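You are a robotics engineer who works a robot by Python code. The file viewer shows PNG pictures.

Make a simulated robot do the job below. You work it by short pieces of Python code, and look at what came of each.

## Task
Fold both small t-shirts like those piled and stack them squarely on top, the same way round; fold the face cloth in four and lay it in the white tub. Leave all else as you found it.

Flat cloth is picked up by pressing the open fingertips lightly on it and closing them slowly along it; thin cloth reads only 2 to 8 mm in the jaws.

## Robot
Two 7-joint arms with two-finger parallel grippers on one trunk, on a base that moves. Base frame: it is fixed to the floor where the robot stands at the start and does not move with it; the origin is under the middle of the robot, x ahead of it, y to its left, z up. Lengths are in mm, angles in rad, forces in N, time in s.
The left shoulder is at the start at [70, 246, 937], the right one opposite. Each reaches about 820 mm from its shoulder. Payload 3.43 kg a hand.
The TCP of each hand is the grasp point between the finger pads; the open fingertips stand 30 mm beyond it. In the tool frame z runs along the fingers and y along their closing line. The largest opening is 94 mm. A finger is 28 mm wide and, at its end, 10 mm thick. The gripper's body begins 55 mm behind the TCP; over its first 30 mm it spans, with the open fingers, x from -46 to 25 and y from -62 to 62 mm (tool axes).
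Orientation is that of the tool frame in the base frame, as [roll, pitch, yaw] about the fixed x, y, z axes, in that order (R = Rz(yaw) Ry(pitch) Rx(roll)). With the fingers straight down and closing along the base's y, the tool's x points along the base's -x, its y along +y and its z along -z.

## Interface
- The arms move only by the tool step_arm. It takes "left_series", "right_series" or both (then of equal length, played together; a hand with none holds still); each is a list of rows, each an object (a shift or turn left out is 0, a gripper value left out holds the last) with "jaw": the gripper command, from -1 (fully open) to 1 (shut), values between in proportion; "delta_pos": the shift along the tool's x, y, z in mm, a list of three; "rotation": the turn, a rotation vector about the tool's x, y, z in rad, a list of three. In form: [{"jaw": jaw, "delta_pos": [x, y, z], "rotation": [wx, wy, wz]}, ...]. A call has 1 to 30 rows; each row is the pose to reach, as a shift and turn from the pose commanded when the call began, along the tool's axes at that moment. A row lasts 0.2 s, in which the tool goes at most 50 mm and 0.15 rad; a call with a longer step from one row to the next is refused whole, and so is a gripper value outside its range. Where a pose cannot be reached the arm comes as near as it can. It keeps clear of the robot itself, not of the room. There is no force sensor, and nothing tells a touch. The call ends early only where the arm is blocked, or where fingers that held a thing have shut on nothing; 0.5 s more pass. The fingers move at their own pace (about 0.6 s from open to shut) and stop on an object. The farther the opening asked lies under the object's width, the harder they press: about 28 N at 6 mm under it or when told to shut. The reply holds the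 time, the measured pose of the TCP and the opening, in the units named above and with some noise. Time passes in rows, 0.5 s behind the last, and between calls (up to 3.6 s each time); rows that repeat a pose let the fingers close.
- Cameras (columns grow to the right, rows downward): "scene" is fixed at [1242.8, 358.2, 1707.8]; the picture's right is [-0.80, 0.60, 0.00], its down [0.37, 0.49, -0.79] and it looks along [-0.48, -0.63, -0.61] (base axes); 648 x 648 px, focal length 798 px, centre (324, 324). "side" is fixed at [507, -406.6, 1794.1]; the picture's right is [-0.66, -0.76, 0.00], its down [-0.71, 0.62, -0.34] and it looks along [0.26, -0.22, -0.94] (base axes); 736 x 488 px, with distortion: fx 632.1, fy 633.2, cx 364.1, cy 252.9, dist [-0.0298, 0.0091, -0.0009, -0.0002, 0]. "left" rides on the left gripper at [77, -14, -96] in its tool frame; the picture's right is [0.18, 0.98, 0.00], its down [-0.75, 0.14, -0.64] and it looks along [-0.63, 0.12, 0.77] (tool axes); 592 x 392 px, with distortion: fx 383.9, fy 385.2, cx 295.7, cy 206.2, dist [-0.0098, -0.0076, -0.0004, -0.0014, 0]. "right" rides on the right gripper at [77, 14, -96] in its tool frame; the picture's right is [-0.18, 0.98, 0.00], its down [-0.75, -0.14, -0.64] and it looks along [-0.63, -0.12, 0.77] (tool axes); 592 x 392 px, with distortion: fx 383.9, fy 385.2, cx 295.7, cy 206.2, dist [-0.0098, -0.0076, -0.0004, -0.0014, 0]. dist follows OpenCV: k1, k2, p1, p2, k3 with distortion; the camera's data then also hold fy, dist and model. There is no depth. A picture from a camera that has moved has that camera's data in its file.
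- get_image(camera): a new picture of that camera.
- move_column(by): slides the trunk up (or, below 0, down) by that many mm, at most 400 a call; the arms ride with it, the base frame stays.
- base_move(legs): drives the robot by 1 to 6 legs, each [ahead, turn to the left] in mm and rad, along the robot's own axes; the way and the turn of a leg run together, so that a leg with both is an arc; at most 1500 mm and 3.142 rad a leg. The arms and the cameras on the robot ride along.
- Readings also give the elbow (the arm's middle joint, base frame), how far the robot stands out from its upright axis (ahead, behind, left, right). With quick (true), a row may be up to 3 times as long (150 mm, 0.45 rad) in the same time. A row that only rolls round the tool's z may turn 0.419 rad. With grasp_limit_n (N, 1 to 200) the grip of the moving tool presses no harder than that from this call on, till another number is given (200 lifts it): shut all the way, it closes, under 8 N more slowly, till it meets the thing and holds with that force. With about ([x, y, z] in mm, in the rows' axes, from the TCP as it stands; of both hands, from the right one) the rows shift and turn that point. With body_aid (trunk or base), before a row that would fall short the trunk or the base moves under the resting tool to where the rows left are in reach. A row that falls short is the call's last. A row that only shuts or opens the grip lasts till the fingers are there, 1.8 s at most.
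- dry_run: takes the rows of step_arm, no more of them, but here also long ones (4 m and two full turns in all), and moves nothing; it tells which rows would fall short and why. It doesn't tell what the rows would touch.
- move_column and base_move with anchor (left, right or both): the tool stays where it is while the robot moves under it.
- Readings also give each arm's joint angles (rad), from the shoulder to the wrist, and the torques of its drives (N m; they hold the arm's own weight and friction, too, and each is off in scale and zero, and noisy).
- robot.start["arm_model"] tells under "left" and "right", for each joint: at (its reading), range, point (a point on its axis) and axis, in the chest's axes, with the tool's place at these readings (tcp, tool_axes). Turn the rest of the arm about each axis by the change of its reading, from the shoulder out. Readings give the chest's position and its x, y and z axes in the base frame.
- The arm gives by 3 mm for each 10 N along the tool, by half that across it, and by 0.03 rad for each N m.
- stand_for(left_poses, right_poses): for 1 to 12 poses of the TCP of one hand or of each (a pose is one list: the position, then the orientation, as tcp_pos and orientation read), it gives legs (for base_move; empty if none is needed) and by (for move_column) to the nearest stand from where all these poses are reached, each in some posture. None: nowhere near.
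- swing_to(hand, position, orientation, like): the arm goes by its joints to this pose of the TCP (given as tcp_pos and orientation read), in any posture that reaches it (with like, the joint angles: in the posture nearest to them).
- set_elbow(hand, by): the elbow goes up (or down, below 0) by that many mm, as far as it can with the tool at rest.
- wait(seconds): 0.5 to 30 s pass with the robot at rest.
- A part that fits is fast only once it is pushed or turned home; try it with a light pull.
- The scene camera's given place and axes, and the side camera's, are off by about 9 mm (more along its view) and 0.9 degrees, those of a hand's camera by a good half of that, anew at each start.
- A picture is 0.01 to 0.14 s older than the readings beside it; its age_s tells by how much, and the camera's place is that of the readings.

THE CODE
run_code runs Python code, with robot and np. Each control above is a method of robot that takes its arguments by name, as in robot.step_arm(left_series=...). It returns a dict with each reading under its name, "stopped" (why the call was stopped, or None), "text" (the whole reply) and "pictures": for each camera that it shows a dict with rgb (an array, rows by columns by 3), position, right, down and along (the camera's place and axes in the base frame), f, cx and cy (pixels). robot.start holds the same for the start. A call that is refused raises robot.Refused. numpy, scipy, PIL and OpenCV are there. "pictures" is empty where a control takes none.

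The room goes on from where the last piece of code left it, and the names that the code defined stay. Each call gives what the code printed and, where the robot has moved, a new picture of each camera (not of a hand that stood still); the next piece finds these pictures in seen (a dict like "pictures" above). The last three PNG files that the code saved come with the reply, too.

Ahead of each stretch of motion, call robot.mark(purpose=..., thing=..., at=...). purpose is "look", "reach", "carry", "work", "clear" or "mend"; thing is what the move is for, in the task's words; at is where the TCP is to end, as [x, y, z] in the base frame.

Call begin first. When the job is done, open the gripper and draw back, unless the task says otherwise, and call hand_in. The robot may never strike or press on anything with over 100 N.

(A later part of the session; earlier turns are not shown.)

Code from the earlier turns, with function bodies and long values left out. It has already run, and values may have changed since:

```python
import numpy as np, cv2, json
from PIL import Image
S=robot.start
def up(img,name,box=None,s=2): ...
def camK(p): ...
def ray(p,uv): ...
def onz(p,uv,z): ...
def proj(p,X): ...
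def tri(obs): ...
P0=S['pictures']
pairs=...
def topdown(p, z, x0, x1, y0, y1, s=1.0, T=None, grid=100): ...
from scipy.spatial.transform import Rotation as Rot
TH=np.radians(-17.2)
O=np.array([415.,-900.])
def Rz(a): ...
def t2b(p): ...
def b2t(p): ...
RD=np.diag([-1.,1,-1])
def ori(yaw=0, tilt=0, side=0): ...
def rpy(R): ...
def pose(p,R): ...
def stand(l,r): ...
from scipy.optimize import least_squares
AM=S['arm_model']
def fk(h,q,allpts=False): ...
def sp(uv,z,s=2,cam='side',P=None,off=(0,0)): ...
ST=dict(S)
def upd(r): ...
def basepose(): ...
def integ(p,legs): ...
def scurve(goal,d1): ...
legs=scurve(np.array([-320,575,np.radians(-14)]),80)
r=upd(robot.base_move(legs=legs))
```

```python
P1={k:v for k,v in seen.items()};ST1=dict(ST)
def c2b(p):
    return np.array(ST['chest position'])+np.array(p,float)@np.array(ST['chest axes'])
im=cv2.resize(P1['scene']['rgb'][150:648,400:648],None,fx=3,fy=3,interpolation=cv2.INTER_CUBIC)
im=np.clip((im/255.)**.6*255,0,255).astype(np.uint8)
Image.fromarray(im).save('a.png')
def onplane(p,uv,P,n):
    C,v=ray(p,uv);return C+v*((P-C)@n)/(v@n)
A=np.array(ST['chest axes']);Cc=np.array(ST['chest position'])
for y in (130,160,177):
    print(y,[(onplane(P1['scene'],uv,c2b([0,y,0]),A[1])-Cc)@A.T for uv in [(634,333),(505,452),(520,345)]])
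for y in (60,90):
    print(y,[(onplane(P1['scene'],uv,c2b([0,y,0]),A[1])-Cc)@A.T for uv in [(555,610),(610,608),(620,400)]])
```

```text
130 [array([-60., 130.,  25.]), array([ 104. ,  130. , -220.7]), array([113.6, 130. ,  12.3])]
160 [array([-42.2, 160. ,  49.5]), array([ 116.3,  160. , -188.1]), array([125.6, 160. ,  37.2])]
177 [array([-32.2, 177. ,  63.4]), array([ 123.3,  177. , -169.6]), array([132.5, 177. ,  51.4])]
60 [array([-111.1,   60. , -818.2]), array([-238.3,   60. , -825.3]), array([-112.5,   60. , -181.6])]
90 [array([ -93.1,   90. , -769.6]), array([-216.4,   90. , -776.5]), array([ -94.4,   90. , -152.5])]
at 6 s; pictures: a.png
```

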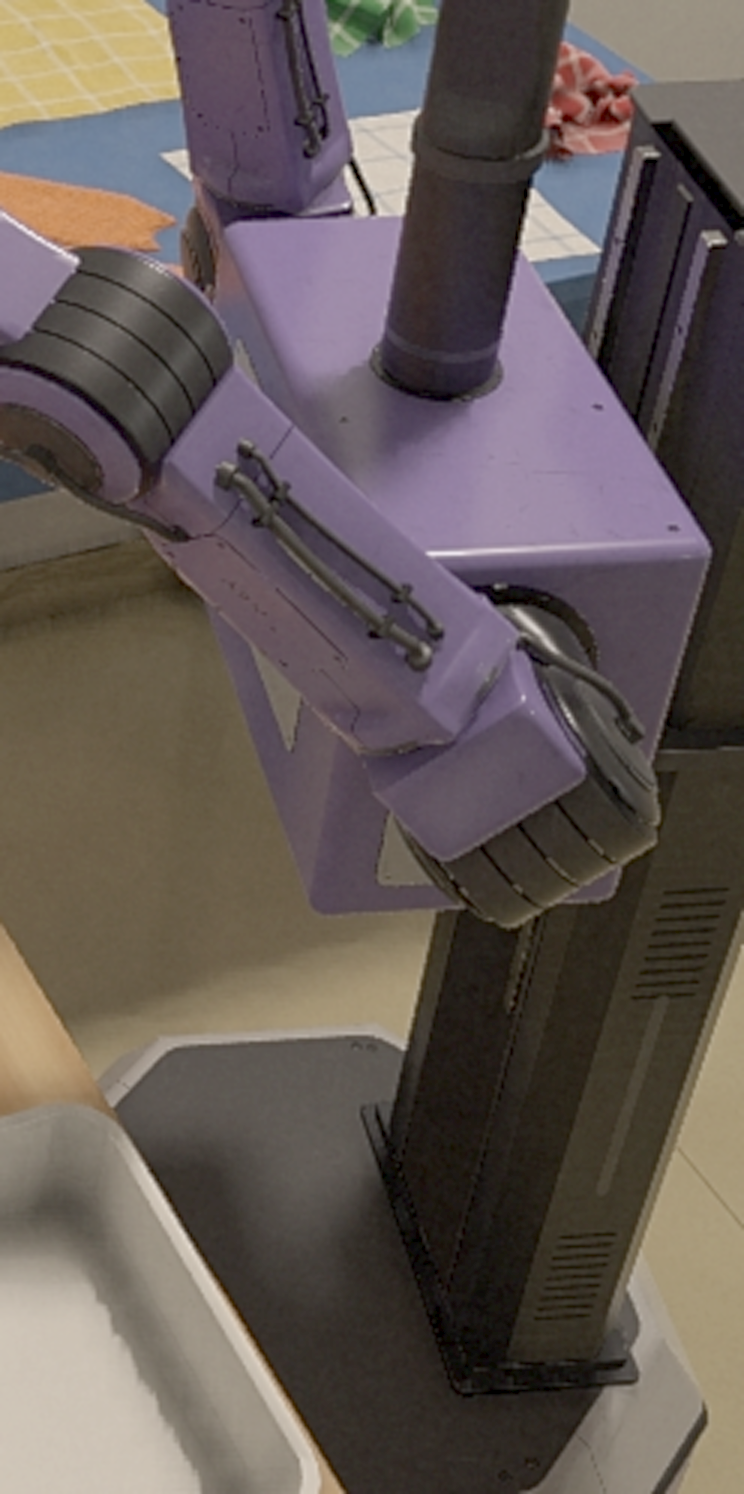

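```python
def patches(items,name,R=14,s=7,cols=7):
    tiles=[]
    for lab,img,uv in items:
        M=np.array([[s,0,R*s-s*uv[0]],[0,s,R*s-s*uv[1]]],float)
        t=cv2.warpAffine(img,M,(2*R*s,2*R*s),flags=cv2.INTER_CUBIC)
        t=np.clip((t/255.)**.75*255,0,255).astype(np.uint8)
        c=R*s
        for d in(-1,1):
            cv2.line(t,(c+d*4,c),(c+d*12,c),(0,255,0),1);cv2.line(t,(c,c+d*4),(c,c+d*12),(0,255,0),1)
        cv2.putText(t,lab,(2,12),0,.4,(255,255,255),1);cv2.rectangle(t,(0,0),(2*c-1,2*c-1),(0,0,0),1)
        tiles.append(t)
    while len(tiles)%cols: tiles.append(np.zeros_like(tiles[0]))
    Image.fromarray(np.vstack([np.hstack(tiles[i:i+cols]) for i in range(0,len(tiles),cols)])).save(name)
PIC={'scene0':P0['scene'],'side0':P0['side'],'left0':P0['left'],'right0':P0['right'],'scene1':P1['scene'],'side1':P1['side'],'left1':P1['left'],'right1':P1['right']}
OBS=[]
for k,(a,b) in pairs.items():
    OBS.append([k,'side0',(np.array(a)+.5)/2-.5]);OBS.append([k,'scene0',(np.array(b)+.5)/2-.5])
n0=len(OBS)
for k,c,uv in [('hem_far','left1',(276,256)),('pink2','left1',(214,152)),('hem_near','right0',(216,259)),('slv_near_bot','right0',(406,256)),('armpit_near','right0',(410,273)),('blue_tab','right0',(60,165)),
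 ('tabl_near','right1',(304,120)),('s1','right1',(241,93)),('s2','right1',(186,143)),('s3','right1',(381,27)),('s4','right1',(302,91)),('s3','side0',(591,373)),('s4','side0',(625,343)),('s1','side0',(657,341)),('s2','side0',(690,314)),
 ('s3','scene0',(319,270)),('s4','scene0',(301,256)),('s1','scene0',(301,242)),('s2','scene0',(284,229)),('slv_near_top','left0',(39,104)),('pk','right1',(141,174)),('pk','side0',(716,295)),('pk','scene0',(272,216))]:
    OBS.append([k,c,np.array(uv,float)])
patches([(f'{i} {k} {c}',PIC[c]['rgb'],uv) for i,(k,c,uv) in enumerate(OBS)],'a.png',R=12,s=7,cols=8)
```

```text
at 6 s; pictures: a.png
```

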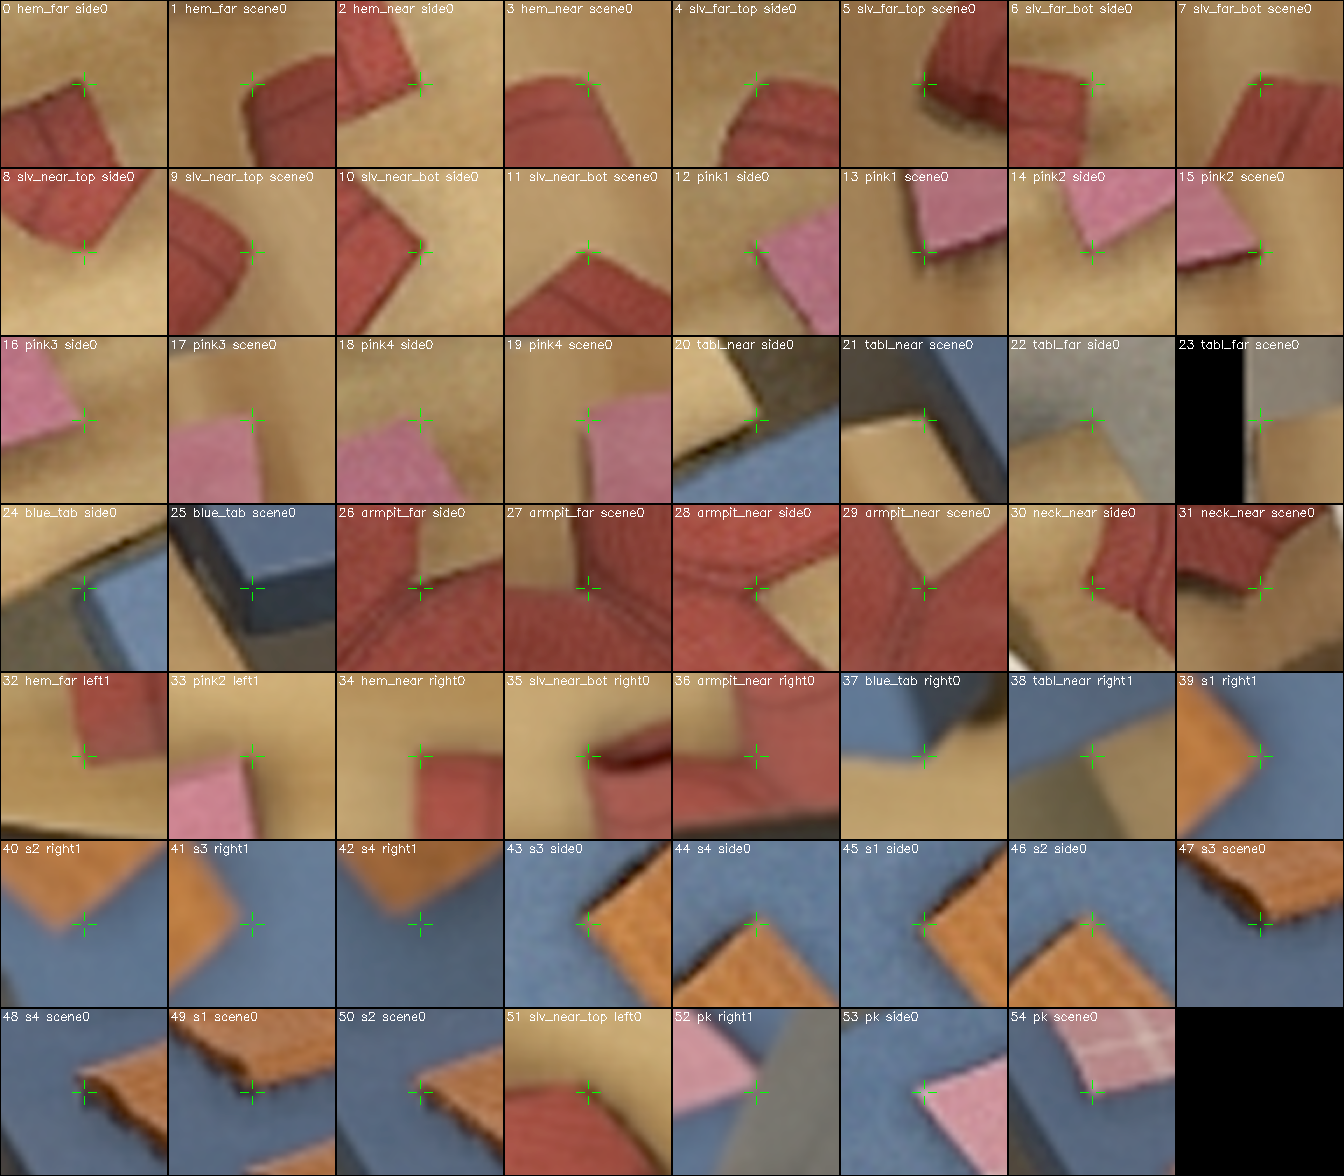

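```python
corr={0:(0,-1),1:(-1,1),3:(.7,-1),4:(0.5,-.7),6:(-.3,-1),7:(0,-1),8:(1,-.3),12:(.5,0),13:(0,.5),14:(0,-.5),15:(0,-1),17:(-.3,-1),18:(-.3,-.5),19:(-.5,-2),20:(.5,-.7),21:(.3,-.8),22:(.5,-.2),24:(0.5,0),25:(-.7,-1.5),29:(0,-.7),30:(-.7,-.3),31:(-.5,-.3),32:(.3,1.5),33:(-.8,0),34:(-.7,-.5),35:(-.3,0),36:(-1,0),39:(-.5,0),40:(-3.7,1.3),41:(-1.7,-1.3),42:(-3.5,-1.3),43:(-1,-.3),44:(.3,-1),45:(-.3,0),46:(-.3,-1.7),47:(.5,-1.5),48:(-.7,-2.5),49:(0,-1.5),50:(-.5,-1.5),52:(.7,-2),53:(-1,-.3),54:(.3,0),51:(-.5,-1.5)}
for i,d in corr.items(): OBS[i][2]=OBS[i][2]+np.array(d)
OBS=[o for i,o in enumerate(OBS) if i not in(37,38)]
def tpose(st,h): return np.array(st[h+'_tcp_pos'],float),Rot.from_euler('xyz',st[h+'_orientation']).as_matrix()
items=[];RO=[]
for st,nm,cams in((S,'0',['scene']),(ST1,'1',['scene','side'])):
    for h in('left','right'):
        p,R=tpose(st,h)
        for sg in(-1,1):
            X=p+R@np.array([0,sg*52,30])
            for c in cams:
                uv=proj(PIC[c+nm],X)[0]
                if 0<uv[0]<736 and 0<uv[1]<648: items.append((f'{len(items)} {h}{sg} {c}{nm}',PIC[c+nm]['rgb'],uv));RO.append([X,c+nm,uv])
patches(items,'a.png',R=28,s=4,cols=6)
```

```text
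at 6 s; pictures: a.png
```

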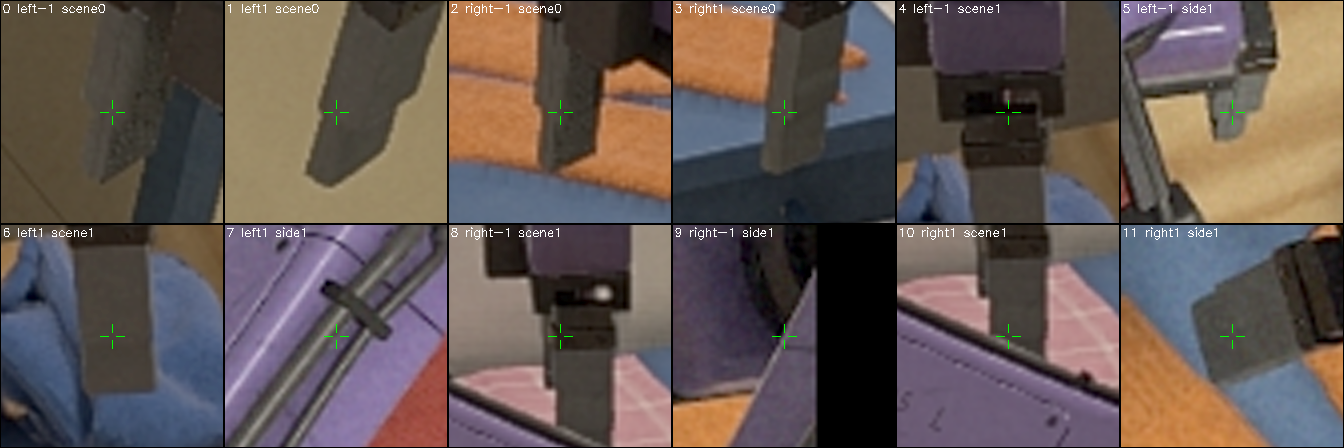

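```python
KNOWN=[]
for i,d in {0:(2,12.5),1:(3,12),2:(2,11.6),3:(1.8,12.7),6:(2,11.5)}.items(): KNOWN.append((RO[i][0],RO[i][1],RO[i][2]+np.array(d)))
p,R=tpose(ST1,'right');KNOWN.append((p+R@np.array([0,57,30]),'side1',RO[11][2]+np.array([-7.5,1.5])))
CAL={c:np.zeros(6) for c in('scene','side','left','right')}
def camname(c): return c.rstrip('0123456789')
def fix(p,cam,cal=None):
    z=(CAL[cam] if cal is None else cal)
    R=np.array([p['right'],p['down'],p['along']],float);U,_,V=np.linalg.svd(R);R=U@V
    R2=Rot.from_rotvec(z[:3]).as_matrix()@R
    q=dict(p);q['right'],q['down'],q['along']=R2;q['position']=np.array(p['position'])+R.T@z[3:]
    return q
HP={}
for k in pairs:
    if k.startswith('pink'): HP[k]=(3,1.5)
    elif k.startswith('tabl'): HP[k]=(0,1)
    elif k!='blue_tab': HP[k]=(4,2.5)
ZPRI=[742,30]
def BA(verbose=True):
    global ZT,PTS
    names=sorted({o[0] for o in OBS});cams=list(CAL)
    X0=[]
    for n in names:
        ob=[(PIC[c],uv) for k,c,uv in OBS if k==n]
        X0.append(tri(ob)[0] if len(ob)>1 else onz(ob[0][0],ob[0][1],742))
    def res(z,show=False):
        cal={c:z[6*i:6*i+6] for i,c in enumerate(cams)};zt=z[24];X=z[25:].reshape(-1,3)
        F={c:fix(PIC[c],camname(c),cal[camname(c)]) for c in PIC};r=[]
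        for k,c,uv in OBS:
            e=proj(F[c],X[names.index(k)])[0]-uv;r+=list(e/(0.7 if c[0]=='s' else 1.5))
            if show and np.linalg.norm(e)>1.5: print(k,c,e)
        for Xk,c,uv in KNOWN:
            e=proj(F[c],Xk)[0]-uv;r+=list(e/1.0)
            if show and np.linalg.norm(e)>1.5: print('known',c,e)
        for c in cams:
            k=1 if c[0]=='s' else .55
            r+=list(cal[c][:3]/(.011*k))+list(cal[c][3:]/(np.array([6,6,10])*k))
        for k,(h,s) in HP.items():
            if k in names: r.append((X[names.index(k)][2]-zt-h)/s)
        r.append((zt-ZPRI[0])/ZPRI[1])
        return np.array(r)
    z0=np.concatenate([np.zeros(24),[742],np.ravel(X0)])
    s=least_squares(res,z0,x_scale='jac',loss='soft_l1');z=s.x
    for i,c in enumerate(cams): CAL[c]=z[6*i:6*i+6]
    ZT=z[24];PTS={n:b2t(z[25:].reshape(-1,3)[i]) for i,n in enumerate(names)}
    cov=np.linalg.inv(s.jac.T@s.jac)
    if verbose:
        res(z,True);print('ZT',ZT,np.sqrt(cov[24,24]),'cost',s.cost)
        for c in cams: print(c,np.degrees(CAL[c][:3])*10,CAL[c][3:])
        for n in names: print(n,PTS[n])
BA()
```

```text
ZT 758.4685218186637 2.3591681901782002 cost 15.099809371781543
scene [-6.8  1.8  0.2] [ 0.5 -3.4 -1.5]
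side [ 0.7 -0.4 10.4] [3.6 4.5 2.6]
left [-0.3 -1.   1.2] [0.5 0.2 3.4]
right [-0.7 -0.3  1.1] [  0.1  -2.6 -10.1]
armpit_far [461.8 609.5 759.9]
armpit_near [127.8 606.4 760.8]
blue_tab [ -8.1 193.7 778.1]
hem_far [463.3 348.7 762.2]
hem_near [130.3 346.9 762.2]
neck_near [240.3 797.1 762.6]
pink1 [553.  305.5 761.2]
pink2 [302.  301.8 762.6]
pink3 [307.7  53.7 762.2]
pink4 [558.3  56.9 761.8]
pk [ -25.9 -163.9  783.4]
s1 [-54.3 -29.9 785.5]
s2 [ -34.7 -107.9  782. ]
s3 [-55.4  96.4 787.4]
s4 [-35.4  17.4 783.5]
slv_far_bot [499.  594.7 762.2]
slv_far_top [555.7 687.4 762.3]
slv_near_bot [ 90.9 592.8 764.8]
slv_near_top [ 34.8 683.5 761.2]
tabl_far [594.7   9.7 758.3]
tabl_near [  0.6   4.2 758.5]
at 6 s; pictures: none, as the robot has not moved
```

```python
from scipy.interpolate import PchipInterpolator, CubicSpline
from scipy.spatial.transform import Slerp
O=t2b([0.6,4.2]);TH=np.radians(-16.75)
BA(False)
for k in PTS:
    if k[0] in 'ahnpt' or k.startswith('slv'): print(k,PTS[k])
def tmap(p,cam,z,u0,u1,v0,v1,s=1.5,grid=50):
    T=np.eye(3);T[:2,:2]=Rz(TH)[:2,:2];T[:2,2]=O
    return topdown(fix(p,cam),z,u0,u1,v0,v1,s,T,grid)
def tp(p,cam,uv,z): return b2t(onz(fix(p,cam),uv,z))
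print('green',[tp(P0['side'],'side',(np.array(uv)+.5)/5-.5+[0,190],790) for uv in [(243,130),(403,605),(322,727),(22,850),(0,210)]])
print('purple',[tp(P0['side'],'side',(np.array(uv)+.5)/5-.5+[0,190],772) for uv in [(300,173),(440,660),(355,757),(57,870)]])
print('tub',b2t(tri([(fix(P0['side'],'side'),(103,381)),(fix(P0['scene'],'scene'),(303,556))])[0]))
for z in(830,850):print('tub rim',[tp(P0['side'],'side',uv,z) for uv in [(0,412),(90,379),(112,392),(140,487)]],[tp(P0['scene'],'scene',uv,z) for uv in [(299,565),(312,548),(420,518),(440,527),(506,640),(330,647)]])
def basepose():
    c=b2t(ST['chest position']);a=ST['chest axes'][0];return np.array([c[0],c[1],np.arctan2(a[1],a[0])-TH])
def ik(h,P,R,q0,it=60):
    lo,hi=np.array(AM[h]['range']).T;q=np.array(q0,float);mid=(lo+hi)/2;rg=(hi-lo)/2
    m=AM[h];ax0=[np.array(a)/np.linalg.norm(a) for a in m['axis']];pt0=[np.array(p) for p in m['point']]
    for _ in range(it):
        Rr=np.eye(3);t=np.zeros(3);ps=[];axs=[]
        for i in range(7):
            ps.append(Rr@pt0[i]+t);axs.append(Rr@ax0[i])
            Ri=cv2.Rodrigues(ax0[i]*(q[i]-m['at'][i]))[0];t=Rr@(pt0[i]-Ri@pt0[i])+t;Rr=Rr@Ri
        p=Rr@np.array(m['tcp'])+t;Rc=Rr@np.array(m['tool_axes']).T
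        e=np.r_[(P-p)/300,Rot.from_matrix(R@Rc.T).as_rotvec()]
        J=np.array([np.r_[np.cross(a,p-c)/300,a] for a,c in zip(axs,ps)]).T
        x=(q-mid)/rg;W=np.diag(1/(1+30*x**12))
        Jp=W@J.T@np.linalg.inv(J@W@J.T+1e-4*np.eye(6))
        dq=Jp@e+(np.eye(7)-Jp@J)@(-.15*x**7)
        dq*=min(1,.25/np.abs(dq).max());q=np.clip(q+dq,lo+.01,hi-.01)
    return q,np.linalg.norm(e[:3])*300,np.linalg.norm(e[3:]),ps
def tipR(tip,R): return t2b(tip)-30*R[:,2]
def chk(h,base,zc,plist,q0=None):
    Rb=Rz(TH+np.radians(base[2]));C=t2b([base[0],base[1],zc]);q=ST[h+'_joint angles'] if q0 is None else q0
    lo,hi=np.array(AM[h]['range']).T
    for tip,o in plist:
        R=ori(*o);q,ep,er,ps=ik(h,Rb.T@(tipR(tip,R)-C),Rb.T@R,q)
        print(h[0],tip,o,'err %.0f %.2f'%(ep,er),'q',np.round(q,1),'marg %.2f'%np.min(np.minimum(q-lo,hi-q)),'elb',np.round(b2t(Rb@ps[3]+C)))
    return q
for base,zc in(((-245,560,0),1040),((-200,560,0),1090)):
    print(base,zc)
    chk('left',base,zc,[([70,670,900],(-45,)),([70,670,758],(-90,)),([205,670,900],(-90,)),([340,670,775],(-90,0,-30))])
    chk('right',base,zc,[([160,365,900],(45,)),([160,365,758],(90,)),([250,365,775],(90,0,30))])
print('far')
for base,zc in(((-90,560,0),1060),):
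    chk('left',base,zc,[([500,670,900],(-45,)),([530,670,758],(-90,)),([250,670,775],(-90,0,30))])
    chk('right',base,zc,[([440,365,900],(45,)),([440,365,758],(90,)),([350,365,775],(90,0,-30))])
```

```text
armpit_far [466.  601.7 759.9]
armpit_near [131.9 601.2 760.8]
hem_far [465.4 340.9 762.2]
hem_near [132.4 341.6 762.2]
neck_near [246.  791.  762.6]
pink1 [554.7 296.9 761.2]
pink2 [303.8 295.2 762.6]
pink3 [307.5  47.  762.2]
pink4 [558.1  48.4 761.8]
pk [ -27.8 -167.9  783.4]
slv_far_bot [503.  586.6 762.2]
slv_far_top [560.4 678.8 762.3]
slv_near_bot [ 94.9 587.9 764.8]
slv_near_top [ 39.5 679.  761.2]
tabl_far [594.1   0.8 758.3]
tabl_near [ -0.    0.  758.5]
green [array([546. , 818.2, 790. ]), array([359.6, 810. , 790. ]), array([330.4, 844.6, 790. ]), array([328.9, 943.3, 790. ]), array([549.7, 902.4, 790. ])]
purple [array([532.9, 809.4, 772. ]), array([344.1, 809.2, 772. ]), array([323.4, 843.4, 772. ]), array([325. , 942.3, 772. ])]
tub [225.6 797.3 818.6]
tub rim [array([238.1, 948.2, 830. ]), array([233.2, 811. , 830. ]), array([201.4, 785.5, 830. ]), array([ 55.6, 785.5, 830. ])] [array([237.4, 817.3, 830. ]), array([212.4, 797.7, 830. ]), array([ 54.6, 801.8, 830. ]), array([ 35.6, 825.4, 830. ]), array([  37.9, 1005.2,  830. ]), array([240. , 940.6, 830. ])]
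tub rim [array([231.9, 938.7, 850. ]), array([227.1, 804.4, 850. ]), array([195.9, 779.4, 850. ]), array([ 53.2, 779.4, 850. ])] [array([241.7, 831.4, 850. ]), array([217.3, 812.2, 850. ]), array([ 63.1, 816.3, 850. ]), array([ 44.5, 839.3, 850. ]), array([  46.8, 1015. ,  850. ]), array([244.3, 951.9, 850. ])]
(-245, 560, 0) 1040
l [70, 670, 900] (-45,) err 0 0.00 q [ 2.3  0.8  1.2  2.4 -0.6 -1.6  1.1] marg 0.14 elb [   1.  994. 1176.]
l [70, 670, 758] (-90,) err 0 0.00 q [ 1.8  0.8  1.1  2.4 -1.2 -1.5  0.5] marg 0.12 elb [  48.  987. 1087.]
l [205, 670, 900] (-90,) err 0 0.00 q [ 2.1  0.7  1.2  1.9 -0.7 -1.7  0.1] marg 0.61 elb [  43.  962. 1154.]
l [340, 670, 775] (-90, 0, -30) err 14 0.02 q [ 1.6 -0.1  0.6  0.4  0.3 -2.2 -0.5] marg 0.32 elb [ 106.  743. 1002.]
r [160, 365, 900] (45,) err 0 0.00 q [ 2.3  1.   1.   2.2 -0.7 -1.7  0.8] marg 0.35 elb [ -29.   89. 1154.]
r [160, 365, 758] (90,) err 0 0.00 q [ 1.9  1.   1.   2.2 -1.1 -1.5  0. ] marg 0.34 elb [   3.   88. 1085.]
r [250, 365, 775] (90, 0, 30) err 0 0.00 q [ 1.9  0.4  0.9  1.2 -0.2 -1.9 -0.4] marg 0.83 elb [  92.  212. 1098.]
(-200, 560, 0) 1090
l [70, 670, 900] (-45,) err 17 0.04 q [ 2.3  0.8  1.1  2.5 -0.8 -1.5  1.2] marg 0.01 elb [  53.  989. 1224.]
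l [70, 670, 758] (-90,) err 0 0.00 q [ 1.8  0.7  0.9  2.5 -1.5 -1.3  0.6] marg 0.05 elb [ 109.  968. 1128.]
l [205, 670, 900] (-90,) err 0 0.00 q [ 2.1  0.7  1.2  2.1 -0.8 -1.6  0.2] marg 0.41 elb [  84.  974. 1194.]
l [340, 670, 775] (-90, 0, -30) err 0 0.00 q [ 1.6  0.1  0.9  0.7 -0.1 -2.  -0.4] marg 0.46 elb [ 160.  800. 1075.]
r [160, 365, 900] (45,) err 0 0.00 q [ 2.3  1.   0.9  2.4 -0.8 -1.6  0.9] marg 0.16 elb [   5.   75. 1188.]
r [160, 365, 758] (90,) err 0 0.00 q [ 1.9  1.   0.9  2.3 -1.4 -1.3  0.1] marg 0.23 elb [  46.   85. 1124.]
r [250, 365, 775] (90, 0, 30) err 0 0.00 q [ 1.8  0.5  0.9  1.4 -0.4 -1.7 -0.4] marg 0.94 elb [ 128.  184. 1127.]
far
l [500, 670, 900] (-45,) err 0 0.00 q [ 2.1  0.2  0.8  1.3 -0.4 -1.5  0.3] marg 0.64 elb [ 231.  854. 1200.]
l [530, 670, 758] (-90,) err 0 0.00 q [ 1.7  0.2  0.9  1.  -0.7 -1.4 -0.5] marg 0.61 elb [ 267.  843. 1093.]
l [250, 670, 775] (-90, 0, 30) err 41 0.09 q [ 2.2  0.4  0.8  2.5 -1.9 -1.3  1.1] marg 0.01 elb [ 219.  906. 1194.]
r [440, 365, 900] (45,) err 0 0.00 q [ 2.5  0.3  0.4  1.7 -0.2 -1.2 -0. ] marg 0.44 elb [ 165.  250. 1275.]
r [440, 365, 758] (90,) err 0 0.00 q [ 2.2  0.4  0.5  1.6 -0.6 -1.  -0.6] marg 0.77 elb [ 223.  222. 1191.]
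r [350, 365, 775] (90, 0, -30) err 0 0.00 q [ 2.6  0.   0.2  2.4  0.4  0.5 -2.1] marg 0.10 elb [ 161.  312. 1288.]
at 6 s; pictures: none, as the robot has not moved
```

```python
CMD={};JAW={'left':94.,'right':94.}
def sync(hs=('left','right')):
    for h in hs: CMD[h]=tpose(ST,h)
def mark(purpose,thing,tip): robot.mark(purpose=purpose,thing=thing,at=[round(float(x),1) for x in t2b(np.array(tip,float)+[0,0,30])])
def tipnow(h,cmd=False):
    p,R=CMD[h] if cmd else tpose(ST,h);return b2t(p+30*R[:,2])
def report(r=None):
    if r is not None and r.get('stopped'): print('STOPPED',r['stopped'])
    for h in('left','right'):
        print(h,'tip',tipnow(h),'cmd',tipnow(h,True),'w',ST[h+'_gripper_width'],'q',np.round(ST[h+'_joint angles'],1),'elb',np.round(b2t(ST[h+'_elbow'])))
    print('base',basepose()*[1,1,57.3],'zc',ST['chest position'][2],'t',ST['clock'])
b=basepose();print(b)
mark('reach','red t-shirt',[300,525,1095])
r=upd(robot.base_move(legs=[[96.,float(-b[2])]]));print(r['stopped'])
r=upd(robot.move_column(by=120));sync();report(r)
```

```text
[-317.9  569.6   -0.3]
None
left tip [ 301.5  523.2 1094.4] cmd [ 301.5  523.2 1094.4] w 94.0 q [ 2.4 -0.2  0.8  0.8  0.3 -2.   1.4] elb [  45.  731. 1255.]
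right tip [ 151.9  107.  1091.4] cmd [ 151.9  107.  1091.4] w 94.0 q [ 3.  -0.2 -0.8  1.7  0.8 -1.7 -0.3] elb [ -81.  347. 1337.]
base [-224.7  556.8    0.2] zc 1056.9 t 9.4
at 9 s; pictures: scene, right, left, side
```

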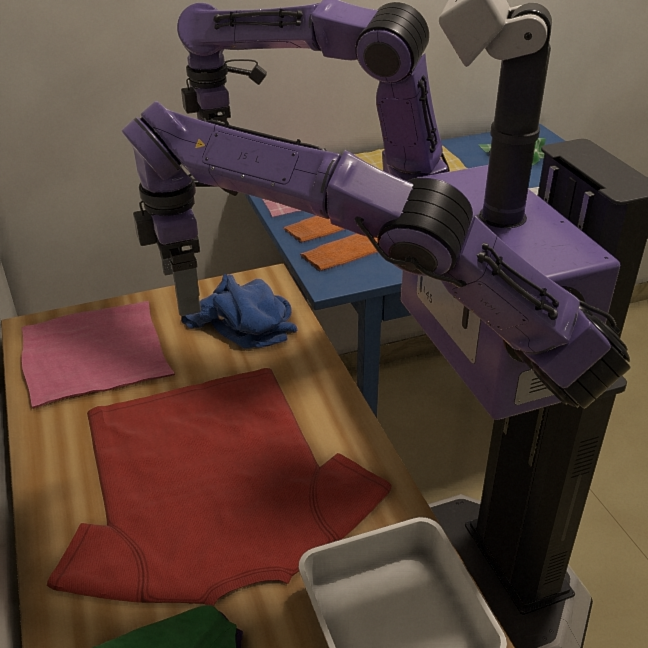

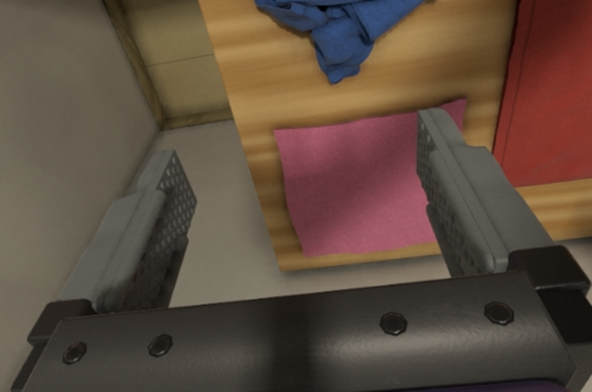

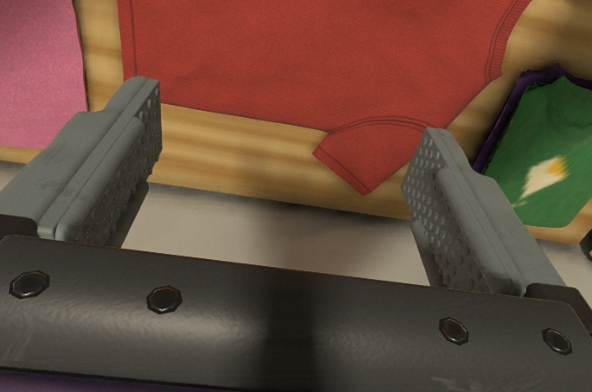

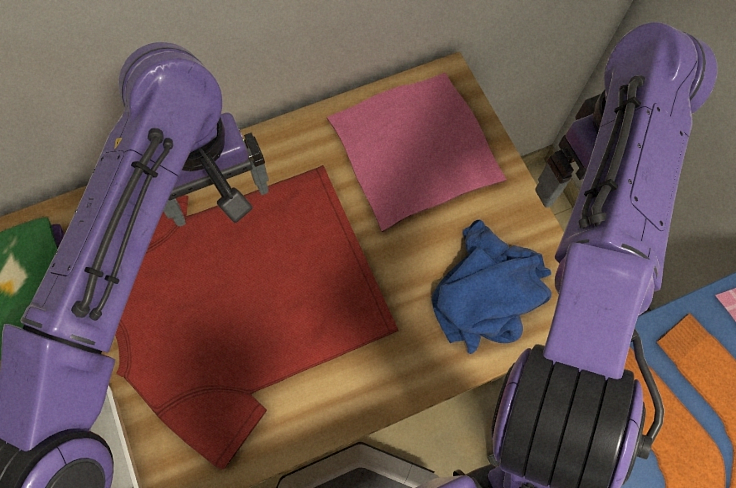

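```python
P2=dict(seen);ST2=dict(ST)
for c in P2: PIC[c+'2']=P2[c]
new=[]
for c,ks in(('left2',['slv_far_top','slv_far_bot','armpit_far','pink1']),('right2',['pink2','pink3','pink4','tabl_far','hem_far'])):
    for k in ks: new.append([k,c,proj(fix(PIC[c],camname(c)),t2b(PTS[k]))[0]])
items=[(f'{i} {k} {c}',PIC[c]['rgb'],uv) for i,(k,c,uv) in enumerate(new)]
RO=[]
for h,sg,c in(('left',1,'side'),('left',-1,'side'),('right',1,'side'),('left',1,'scene')):
    p,R=tpose(ST2,h);X=p+R@np.array([0,sg*52,30]);uv=proj(fix(P2[c],c),X)[0];RO.append([X,c+'2',uv]);items.append((f'{h}{sg}{c}',P2[c]['rgb'],uv))
patches(items,'a.png',R=12,s=7,cols=7)
Image.fromarray(tmap(P2['left'],'left',785,250,650,700,1100,2)).save('b.png')
```

```text
at 9 s; pictures: a.png, b.png
```

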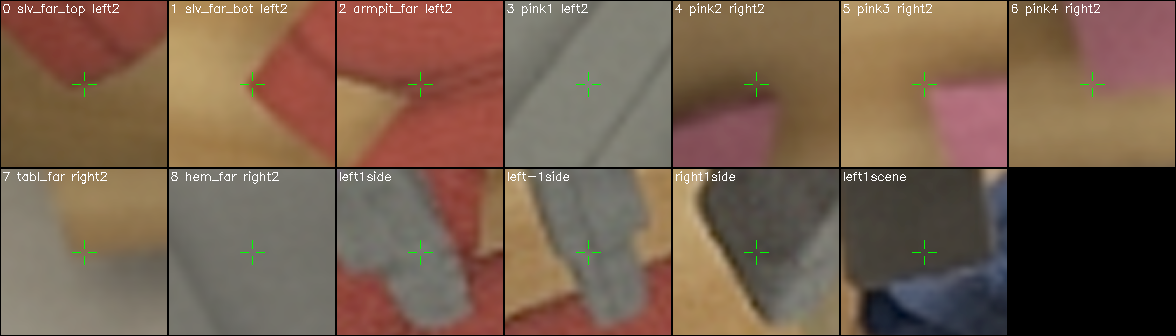

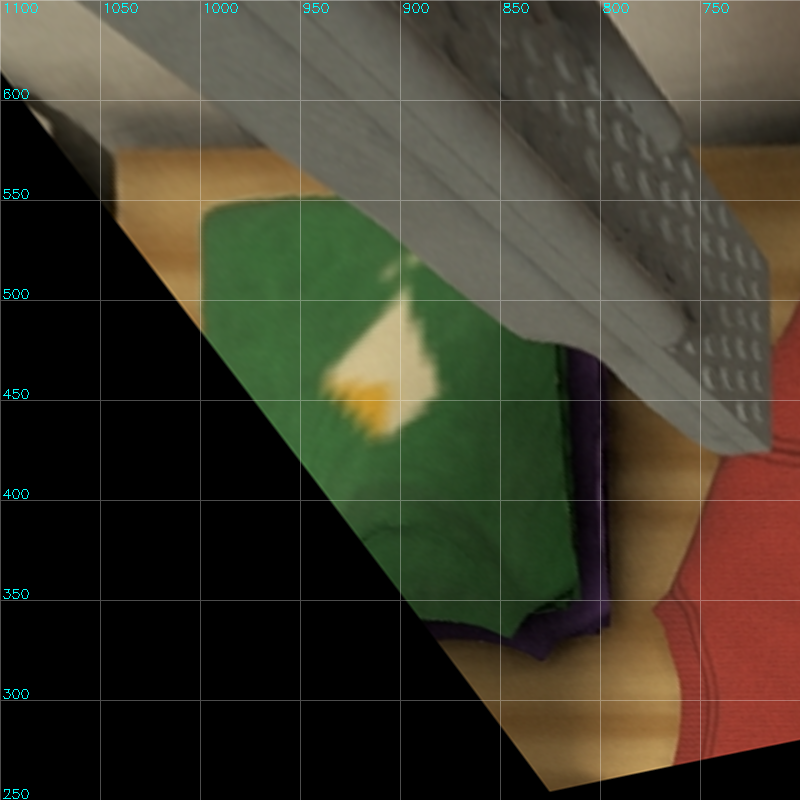

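```python
for i,d in {0:(-.4,1),1:(-.3,.7),2:(-1.3,1.5),4:(3,2.3),5:(.5,1),6:(-.5,1.3),7:(-1.8,0)}.items(): OBS.append([new[i][0],new[i][1],new[i][2]+np.array(d)])
p,R=tpose(ST2,'left')
KNOWN.append((p+R@np.array([14,52,30]),'side2',RO[0][2]+np.array([3.6,10.])));KNOWN.append((p+R@np.array([14,-52,30]),'side2',RO[1][2]+np.array([4.7,10.])))
KNOWN.append((p+R@np.array([0,57,30]),'scene2',RO[3][2]+np.array([0.3,3.4])))
p,R=tpose(ST2,'right');KNOWN.append((p+R@np.array([0,57,30]),'side2',RO[2][2]+np.array([-3.,1.3])))
BA()
ORI={'left':np.zeros(3),'right':np.zeros(3)}
def curo(h):
    M=Rz(TH).T@CMD[h][1]@RD.T
    a=Rot.from_matrix(M).as_euler('ZYX',degrees=True);return np.array([a[0],-a[1],a[2]])
def K(t,tip=None,o=None,w=None): return (t,tip,o,w)
def build(h,keys,n):
    # keys: (time, tip, (yaw,tilt,side), width); None = not constrained at this time
    ts=np.arange(1,n+1)*.2;out=[]
    for j,x0 in((1,tipnow(h,True)),(2,curo(h)),(3,np.array([JAW[h]]))):
        T=[0.];X=[np.array(x0,float)]
        for k in keys:
            if k[j] is not None:
                x=np.atleast_1d(np.array(k[j],float))
                if j==2: x=np.r_[x,np.zeros(3-len(x))]
                T.append(k[0]);X.append(x)
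        if len(T)==1: out.append(np.tile(X[0],(n,1)));continue
        X=np.array(X);T=np.array(T)
        if j==3: out.append(np.interp(ts,T,X[:,0])[:,None]);continue
        from scipy.interpolate import CubicHermiteSpline
        D=PchipInterpolator(T,X).derivative()(T)
        D[0]*=.35;D[-1]*=.2
        out.append(CubicHermiteSpline(T,X,D)(np.minimum(ts,T[-1])))
    return [(tipR(out[0][i],ori(*out[1][i])),ori(*out[1][i]),float(out[2][i][0])) for i in range(n)]
def torows(h,path):
    p0,R0=CMD[h]
    return [{'jaw':float(np.clip(1-w/47,-1,1)),'delta_pos':[float(x) for x in R0.T@(p-p0)],'rotation':[float(x) for x in Rot.from_matrix(R0.T@R).as_rotvec()]} for p,R,w in path]
def steps(h,path):
    P=[CMD[h]]+[x[:2] for x in path]
    return max(np.linalg.norm(b[0]-a[0]) for a,b in zip(P,P[1:])),max(Rot.from_matrix(a[1].T@b[1]).magnitude() for a,b in zip(P,P[1:]))
def go(L=None,R=None,dry=False,quiet=False,**kw):
    ks={h:k for h,k in(('left',L),('right',R)) if k}
    n=int(round(max(k[0] for v in ks.values() for k in v)/.2))
    paths={h:build(h,v,n) for h,v in ks.items()}
    assert n<=30,n
    if dry:
        print({h:np.round(np.array(steps(h,p))*[1,100],1) for h,p in paths.items()})
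        r=robot.dry_run(**{h+'_series':torows(h,p) for h,p in paths.items()});print(r['text'][:700]);return r
    r=upd(robot.step_arm(**{h+'_series':torows(h,p) for h,p in paths.items()},**kw))
    for h,p in paths.items():
        CMD[h]=p[-1][:2];JAW[h]=p[-1][2]
    if r['stopped']: print('STOPPED:',r['stopped'],r['text'][:400]);sync(list(paths))
    if not quiet: report()
    return r
L=[K(2.0,[120,640,900]),K(3.4,[58,668,800],(-90,),46)]
Rr=[K(2.0,[150,320,930]),K(3.4,[150,360,800],(90,),46)]
r=go(L,Rr,dry=True)
```

```text
hem_near right0 [0.3 1.5]
armpit_near right0 [-1.5  0.6]
pink2 right2 [-1.5 -1.1]
ZT 759.0489384796003 1.9144370624542937 cost 18.36738605420211
scene [-6.2  2.5 -0.7] [ 2.  -5.1 -1.8]
side [-0.2 -1.1 10.2] [2.3 5.7 2.1]
left [-0.9 -1.2  1.9] [0.7 0.7 2.7]
right [-0.7 -0.2  3. ] [-0.2 -2.8 -9.8]
armpit_far [466.5 601.2 760.7]
armpit_near [132.2 601.  760.8]
blue_tab [ -6.9 189.5 778. ]
hem_far [465.7 340.8 762.9]
hem_near [132.8 341.6 762.6]
neck_near [246.3 790.8 763.1]
pink1 [555.2 296.5 761.9]
pink2 [304.  295.7 764. ]
pink3 [308.   46.8 762.8]
pink4 [558.7  47.6 762.5]
pk [ -27.7 -168.8  783. ]
s1 [-55.1 -34.4 784.8]
s2 [ -36.  -112.6  781.6]
s3 [-55.4  92.  786.5]
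s4 [-35.9  12.8 782.9]
slv_far_bot [503.4 586.3 763. ]
slv_far_top [560.9 678.5 763.2]
slv_near_bot [ 95.2 587.7 764.7]
slv_near_top [ 39.9 679.  761.5]
tabl_far [594.7  -0.4 758.7]
tabl_near [  0.2  -0.  759. ]
{'left': array([35.4, 12.6]), 'right': array([32.9, 12.6])}
right hand would fall short: row 3, 4, 5, 6, 7, 8, 9, 10, 11, 12, 13, 14, 15, 16, 17 (row 3: the arm would meet the robot's body; short by 12.0 mm and 0.035 rad; another posture of the arm reaches the last pose; with body_aid the robot looks for a place from which the rows are in reach)
at 9 s; pictures: scene, side
```

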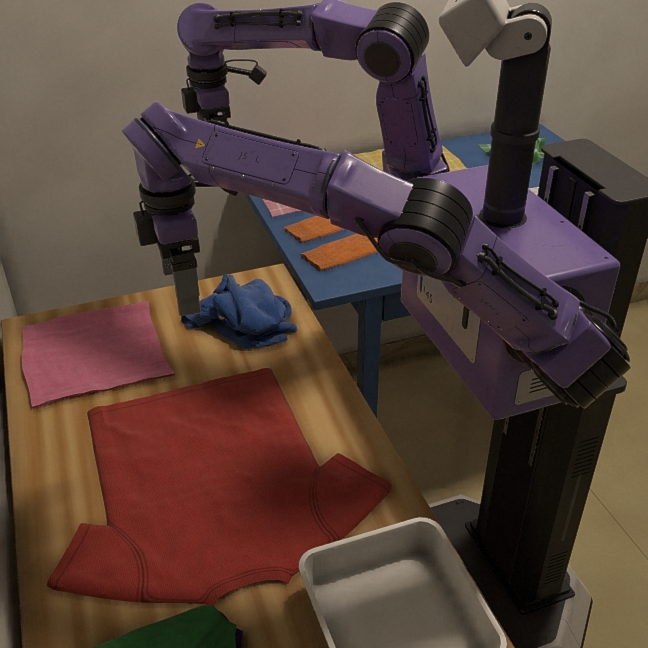

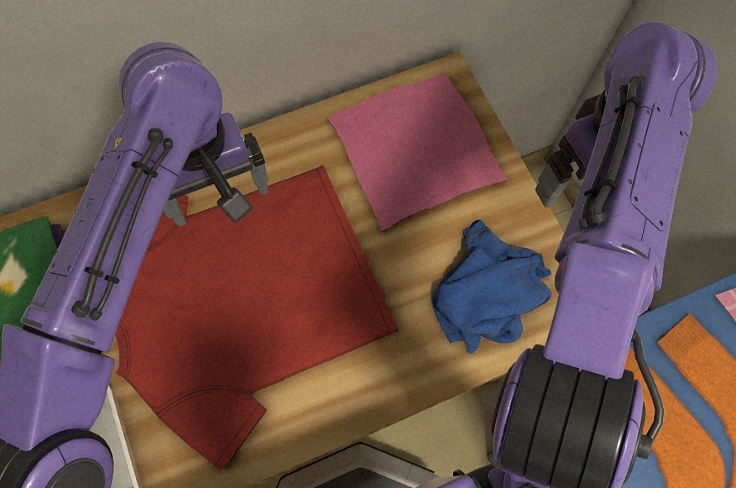

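```python
for Rr in ([K(1.2,[190,120,960]),K(2.4,[190,300,890]),K(3.4,[150,360,800],(90,),46)],
           [K(1.2,[250,170,1000]),K(2.4,[240,320,890]),K(3.4,[150,360,800],(90,),46)],
           [K(1.2,[150,100,930]),K(2.4,[150,260,880]),K(3.4,[150,360,800],(90,),46)]):
    r=go(None,Rr,dry=True)
print(r.keys())
q=chk('right',(-224.7,556.8,0),1057,[([150,360,800],(90,))],q0=[1.9,.8,1,2,-1,-1.5,0])
```

```text
{'right': array([41. , 12.6])}
every row is in reach
{'right': array([35.7, 12.6])}
every row is in reach
{'right': array([36. , 12.6])}
every row is in reach
dict_keys(['stopped', 'text', 'every row is in reach', 'pictures'])
r [150, 360, 800] (90,) err 0 0.00 q [ 2.   1.   1.   2.3 -1.1 -1.5  0.1] marg 0.21 elb [   3.   73. 1115.]
at 9 s; pictures: scene, side
```

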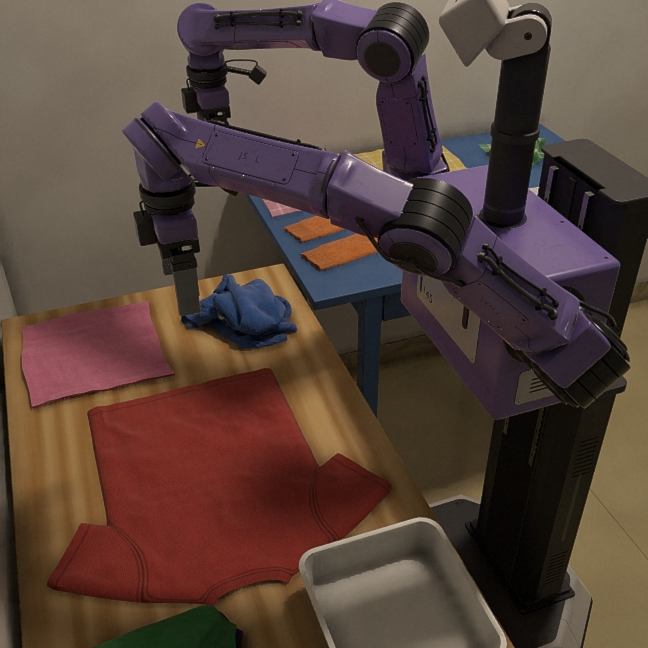

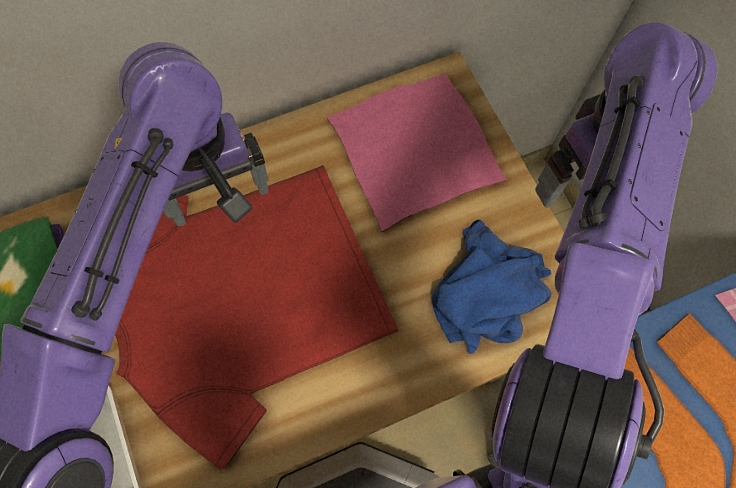

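```python
L=[K(2.0,[120,640,900]),K(3.6,[70,672,785],(-90,),46)]
Rr=[K(1.2,[190,120,960]),K(2.4,[185,300,880]),K(3.6,[160,358,785],(90,),44)]
mark('reach','red t-shirt',[70,672,759])
r=go(L,Rr)
```

```text
left tip [ 69.9 672.3 785.1] cmd [ 70. 672. 785.] w 46.0 q [ 2.3  0.6  0.8  2.5 -1.1 -1.1  0.3] elb [  52.  938. 1210.]
right tip [160.5 358.7 785.9] cmd [160. 358. 785.] w 44.0 q [ 2.7 -0.2  0.1  2.3  0.4 -0.5 -1.6] elb [  -4.  371. 1299.]
base [-224.5  556.9    0.2] zc 1056.6 t 13.5
at 14 s; pictures: scene, right, left, side
```

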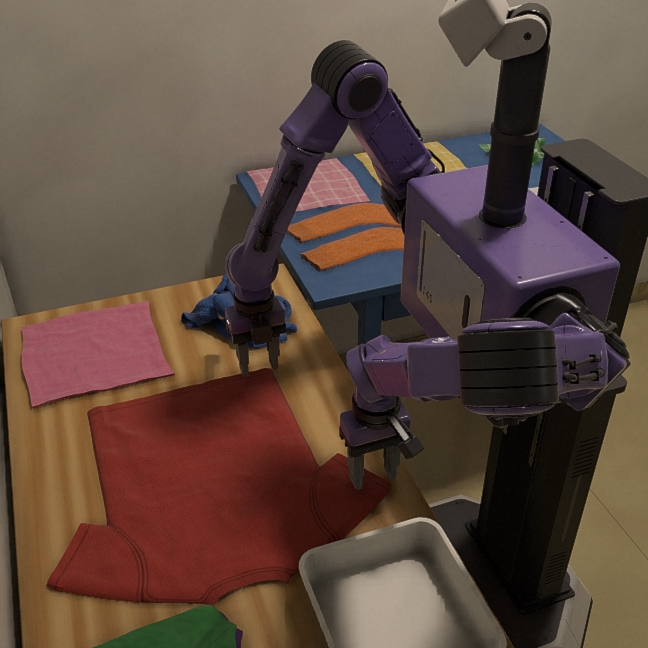

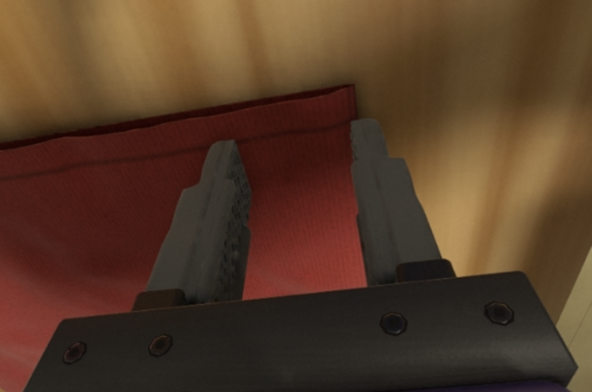

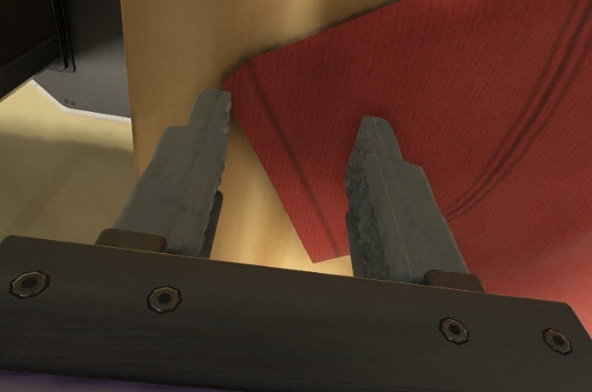

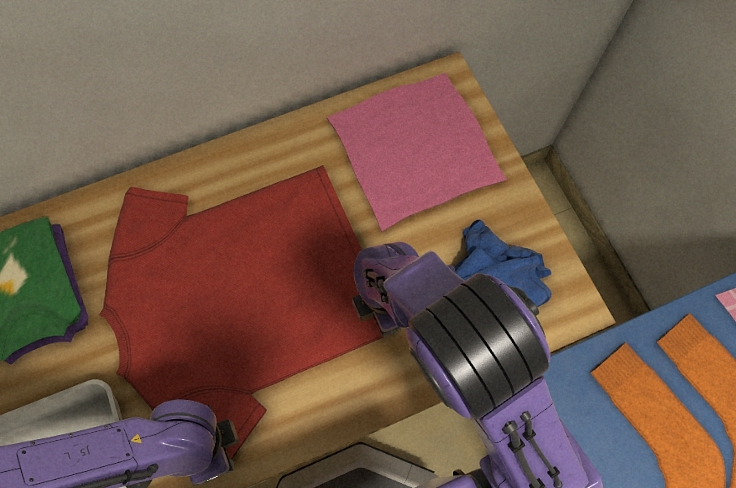

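```python
P3=dict(seen);ST3=dict(ST)
for c in P3: PIC[c+'3']=P3[c]
print(tp(P3['right'],'right',(354,85),762),tp(P3['left'],'left',(313,263),763),tp(P3['left'],'left',(224,78),762))
OBS.append(['hem_near','right3',np.array([354,85.])]);OBS.append(['slv_near_bot','left3',np.array([313.5,263.])])
# finger tip edge (+x side) seen by own camera
its=[]
for h in('left','right'):
    p,R=tpose(ST3,h);w=ST3[h+'_gripper_width']
    for sg in(-1,1):
        X=p+R@np.array([14,sg*(w/2),30]);uv=proj(fix(P3[h],h),X)[0];its.append((h+str(sg),P3[h]['rgb'],uv));print(h,sg,uv)
        X=p+R@np.array([0,sg*(w/2+5),30]);uv=proj(fix(P3['scene'],'scene'),X)[0];its.append((h+str(sg),P3['scene']['rgb'],uv))
patches(its,'a.png',R=30,s=4,cols=4)
BA()
```

```text
[132.6 341.1 762. ] [ 97.4 586.4 763. ] [ 39.5 684.  762. ]
left -1 [236.1 101.4]
left 1 [363.5 124.3]
right -1 [234.5 139.9]
right 1 [346.5 121.8]
pink2 right2 [-1.7 -1.1]
ZT 758.826340184759 1.7676359890392042 cost 18.772039528219338
scene [-6.   2.6 -1. ] [ 2.1 -5.5 -2.2]
side [-0.7 -1.5 10.1] [1.7 6.3 2.2]
left [-0.9 -2.   1.3] [-0.8  0.9  3.5]
right [-0.7  0.   2.8] [-0.4 -2.6 -9.7]
armpit_far [467.  600.8 760.5]
armpit_near [132.5 600.8 760.6]
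blue_tab [ -6.8 189.2 777.8]
hem_far [466.1 340.2 762.6]
hem_near [133.  341.2 762.3]
neck_near [246.7 790.5 762.8]
pink1 [555.7 295.9 761.7]
pink2 [304.3 295.2 763.8]
pink3 [308.3  46.2 762.6]
pink4 [559.2  46.9 762.4]
pk [ -27.6 -169.4  782.6]
s1 [-55.1 -34.9 784.5]
s2 [ -36.  -113.2  781.3]
s3 [-55.2  91.7 786.3]
s4 [-35.8  12.3 782.6]
slv_far_bot [503.9 585.8 762.8]
slv_far_top [561.4 678.  762.9]
slv_near_bot [ 95.8 587.7 764.5]
slv_near_top [ 40.2 678.8 761.3]
tabl_far [595.2  -1.2 758.5]
tabl_near [  0.3  -0.4 758.8]
at 14 s; pictures: a.png
```

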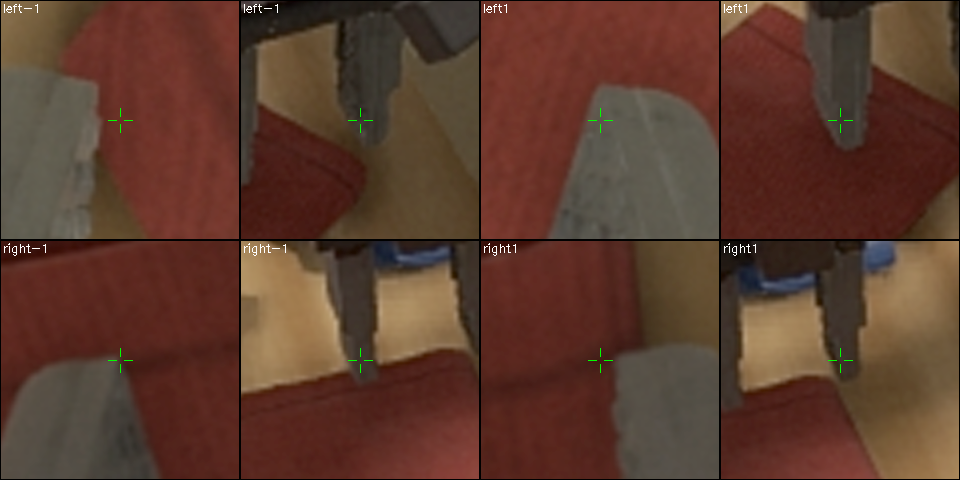

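```python
for h,sg,uv in(('left',-1,(230.5,92.5)),('left',1,(363.5,115.5)),('right',-1,(234.5,139.5)),('right',1,(350.5,120))):
    p,R=tpose(ST3,h);w=ST3[h+'_gripper_width'];KNOWN.append((p+R@np.array([14,sg*(w/2+.7),30]),h+'3',np.array(uv)))
BA(False);print(ZT,[ (k,PTS[k]) for k in('hem_near','slv_near_top','slv_near_bot')],tp(P3['left'],'left',(224,78),762))
tq0={h:np.array(ST[h+'_joint torques']) for h in('left','right')}
r=go([K(.6,[70,674,766]),K(1.2,[70,674,758.5])],[K(.6,[161,357,766]),K(1.2,[161,357,758.5])])
for h in tq0: print(h,np.round(np.array(ST[h+'_joint torques'])-tq0[h],2))
```

```text
759.5270593611045 [('hem_near', array([133.4, 341.2, 762.8])), ('slv_near_top', array([ 40.8, 678.9, 761.5])), ('slv_near_bot', array([ 96.7, 587.6, 766. ]))] [ 40.8 681.2 762. ]
left tip [ 70.2 674.6 762.3] cmd [ 70.  674.  758.5] w 45.9 q [ 2.2  0.5  0.7  2.4 -1.2 -1.   0.4] elb [  64.  929. 1201.]
right tip [161.9 357.6 762.1] cmd [161.  357.  758.5] w 43.9 q [ 2.6 -0.2  0.1  2.2  0.4 -0.4 -1.6] elb [  18.  368. 1285.]
base [-225.5  557.1    0.2] zc 1056.9 t 15.1
left [-1.4 -0.3 -1.3  2.   0.1  0.3 -0. ]
right [-1.1 -1.6  0.8  1.4  0.1 -0.   0. ]
at 15 s; pictures: scene, right, left, side
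```

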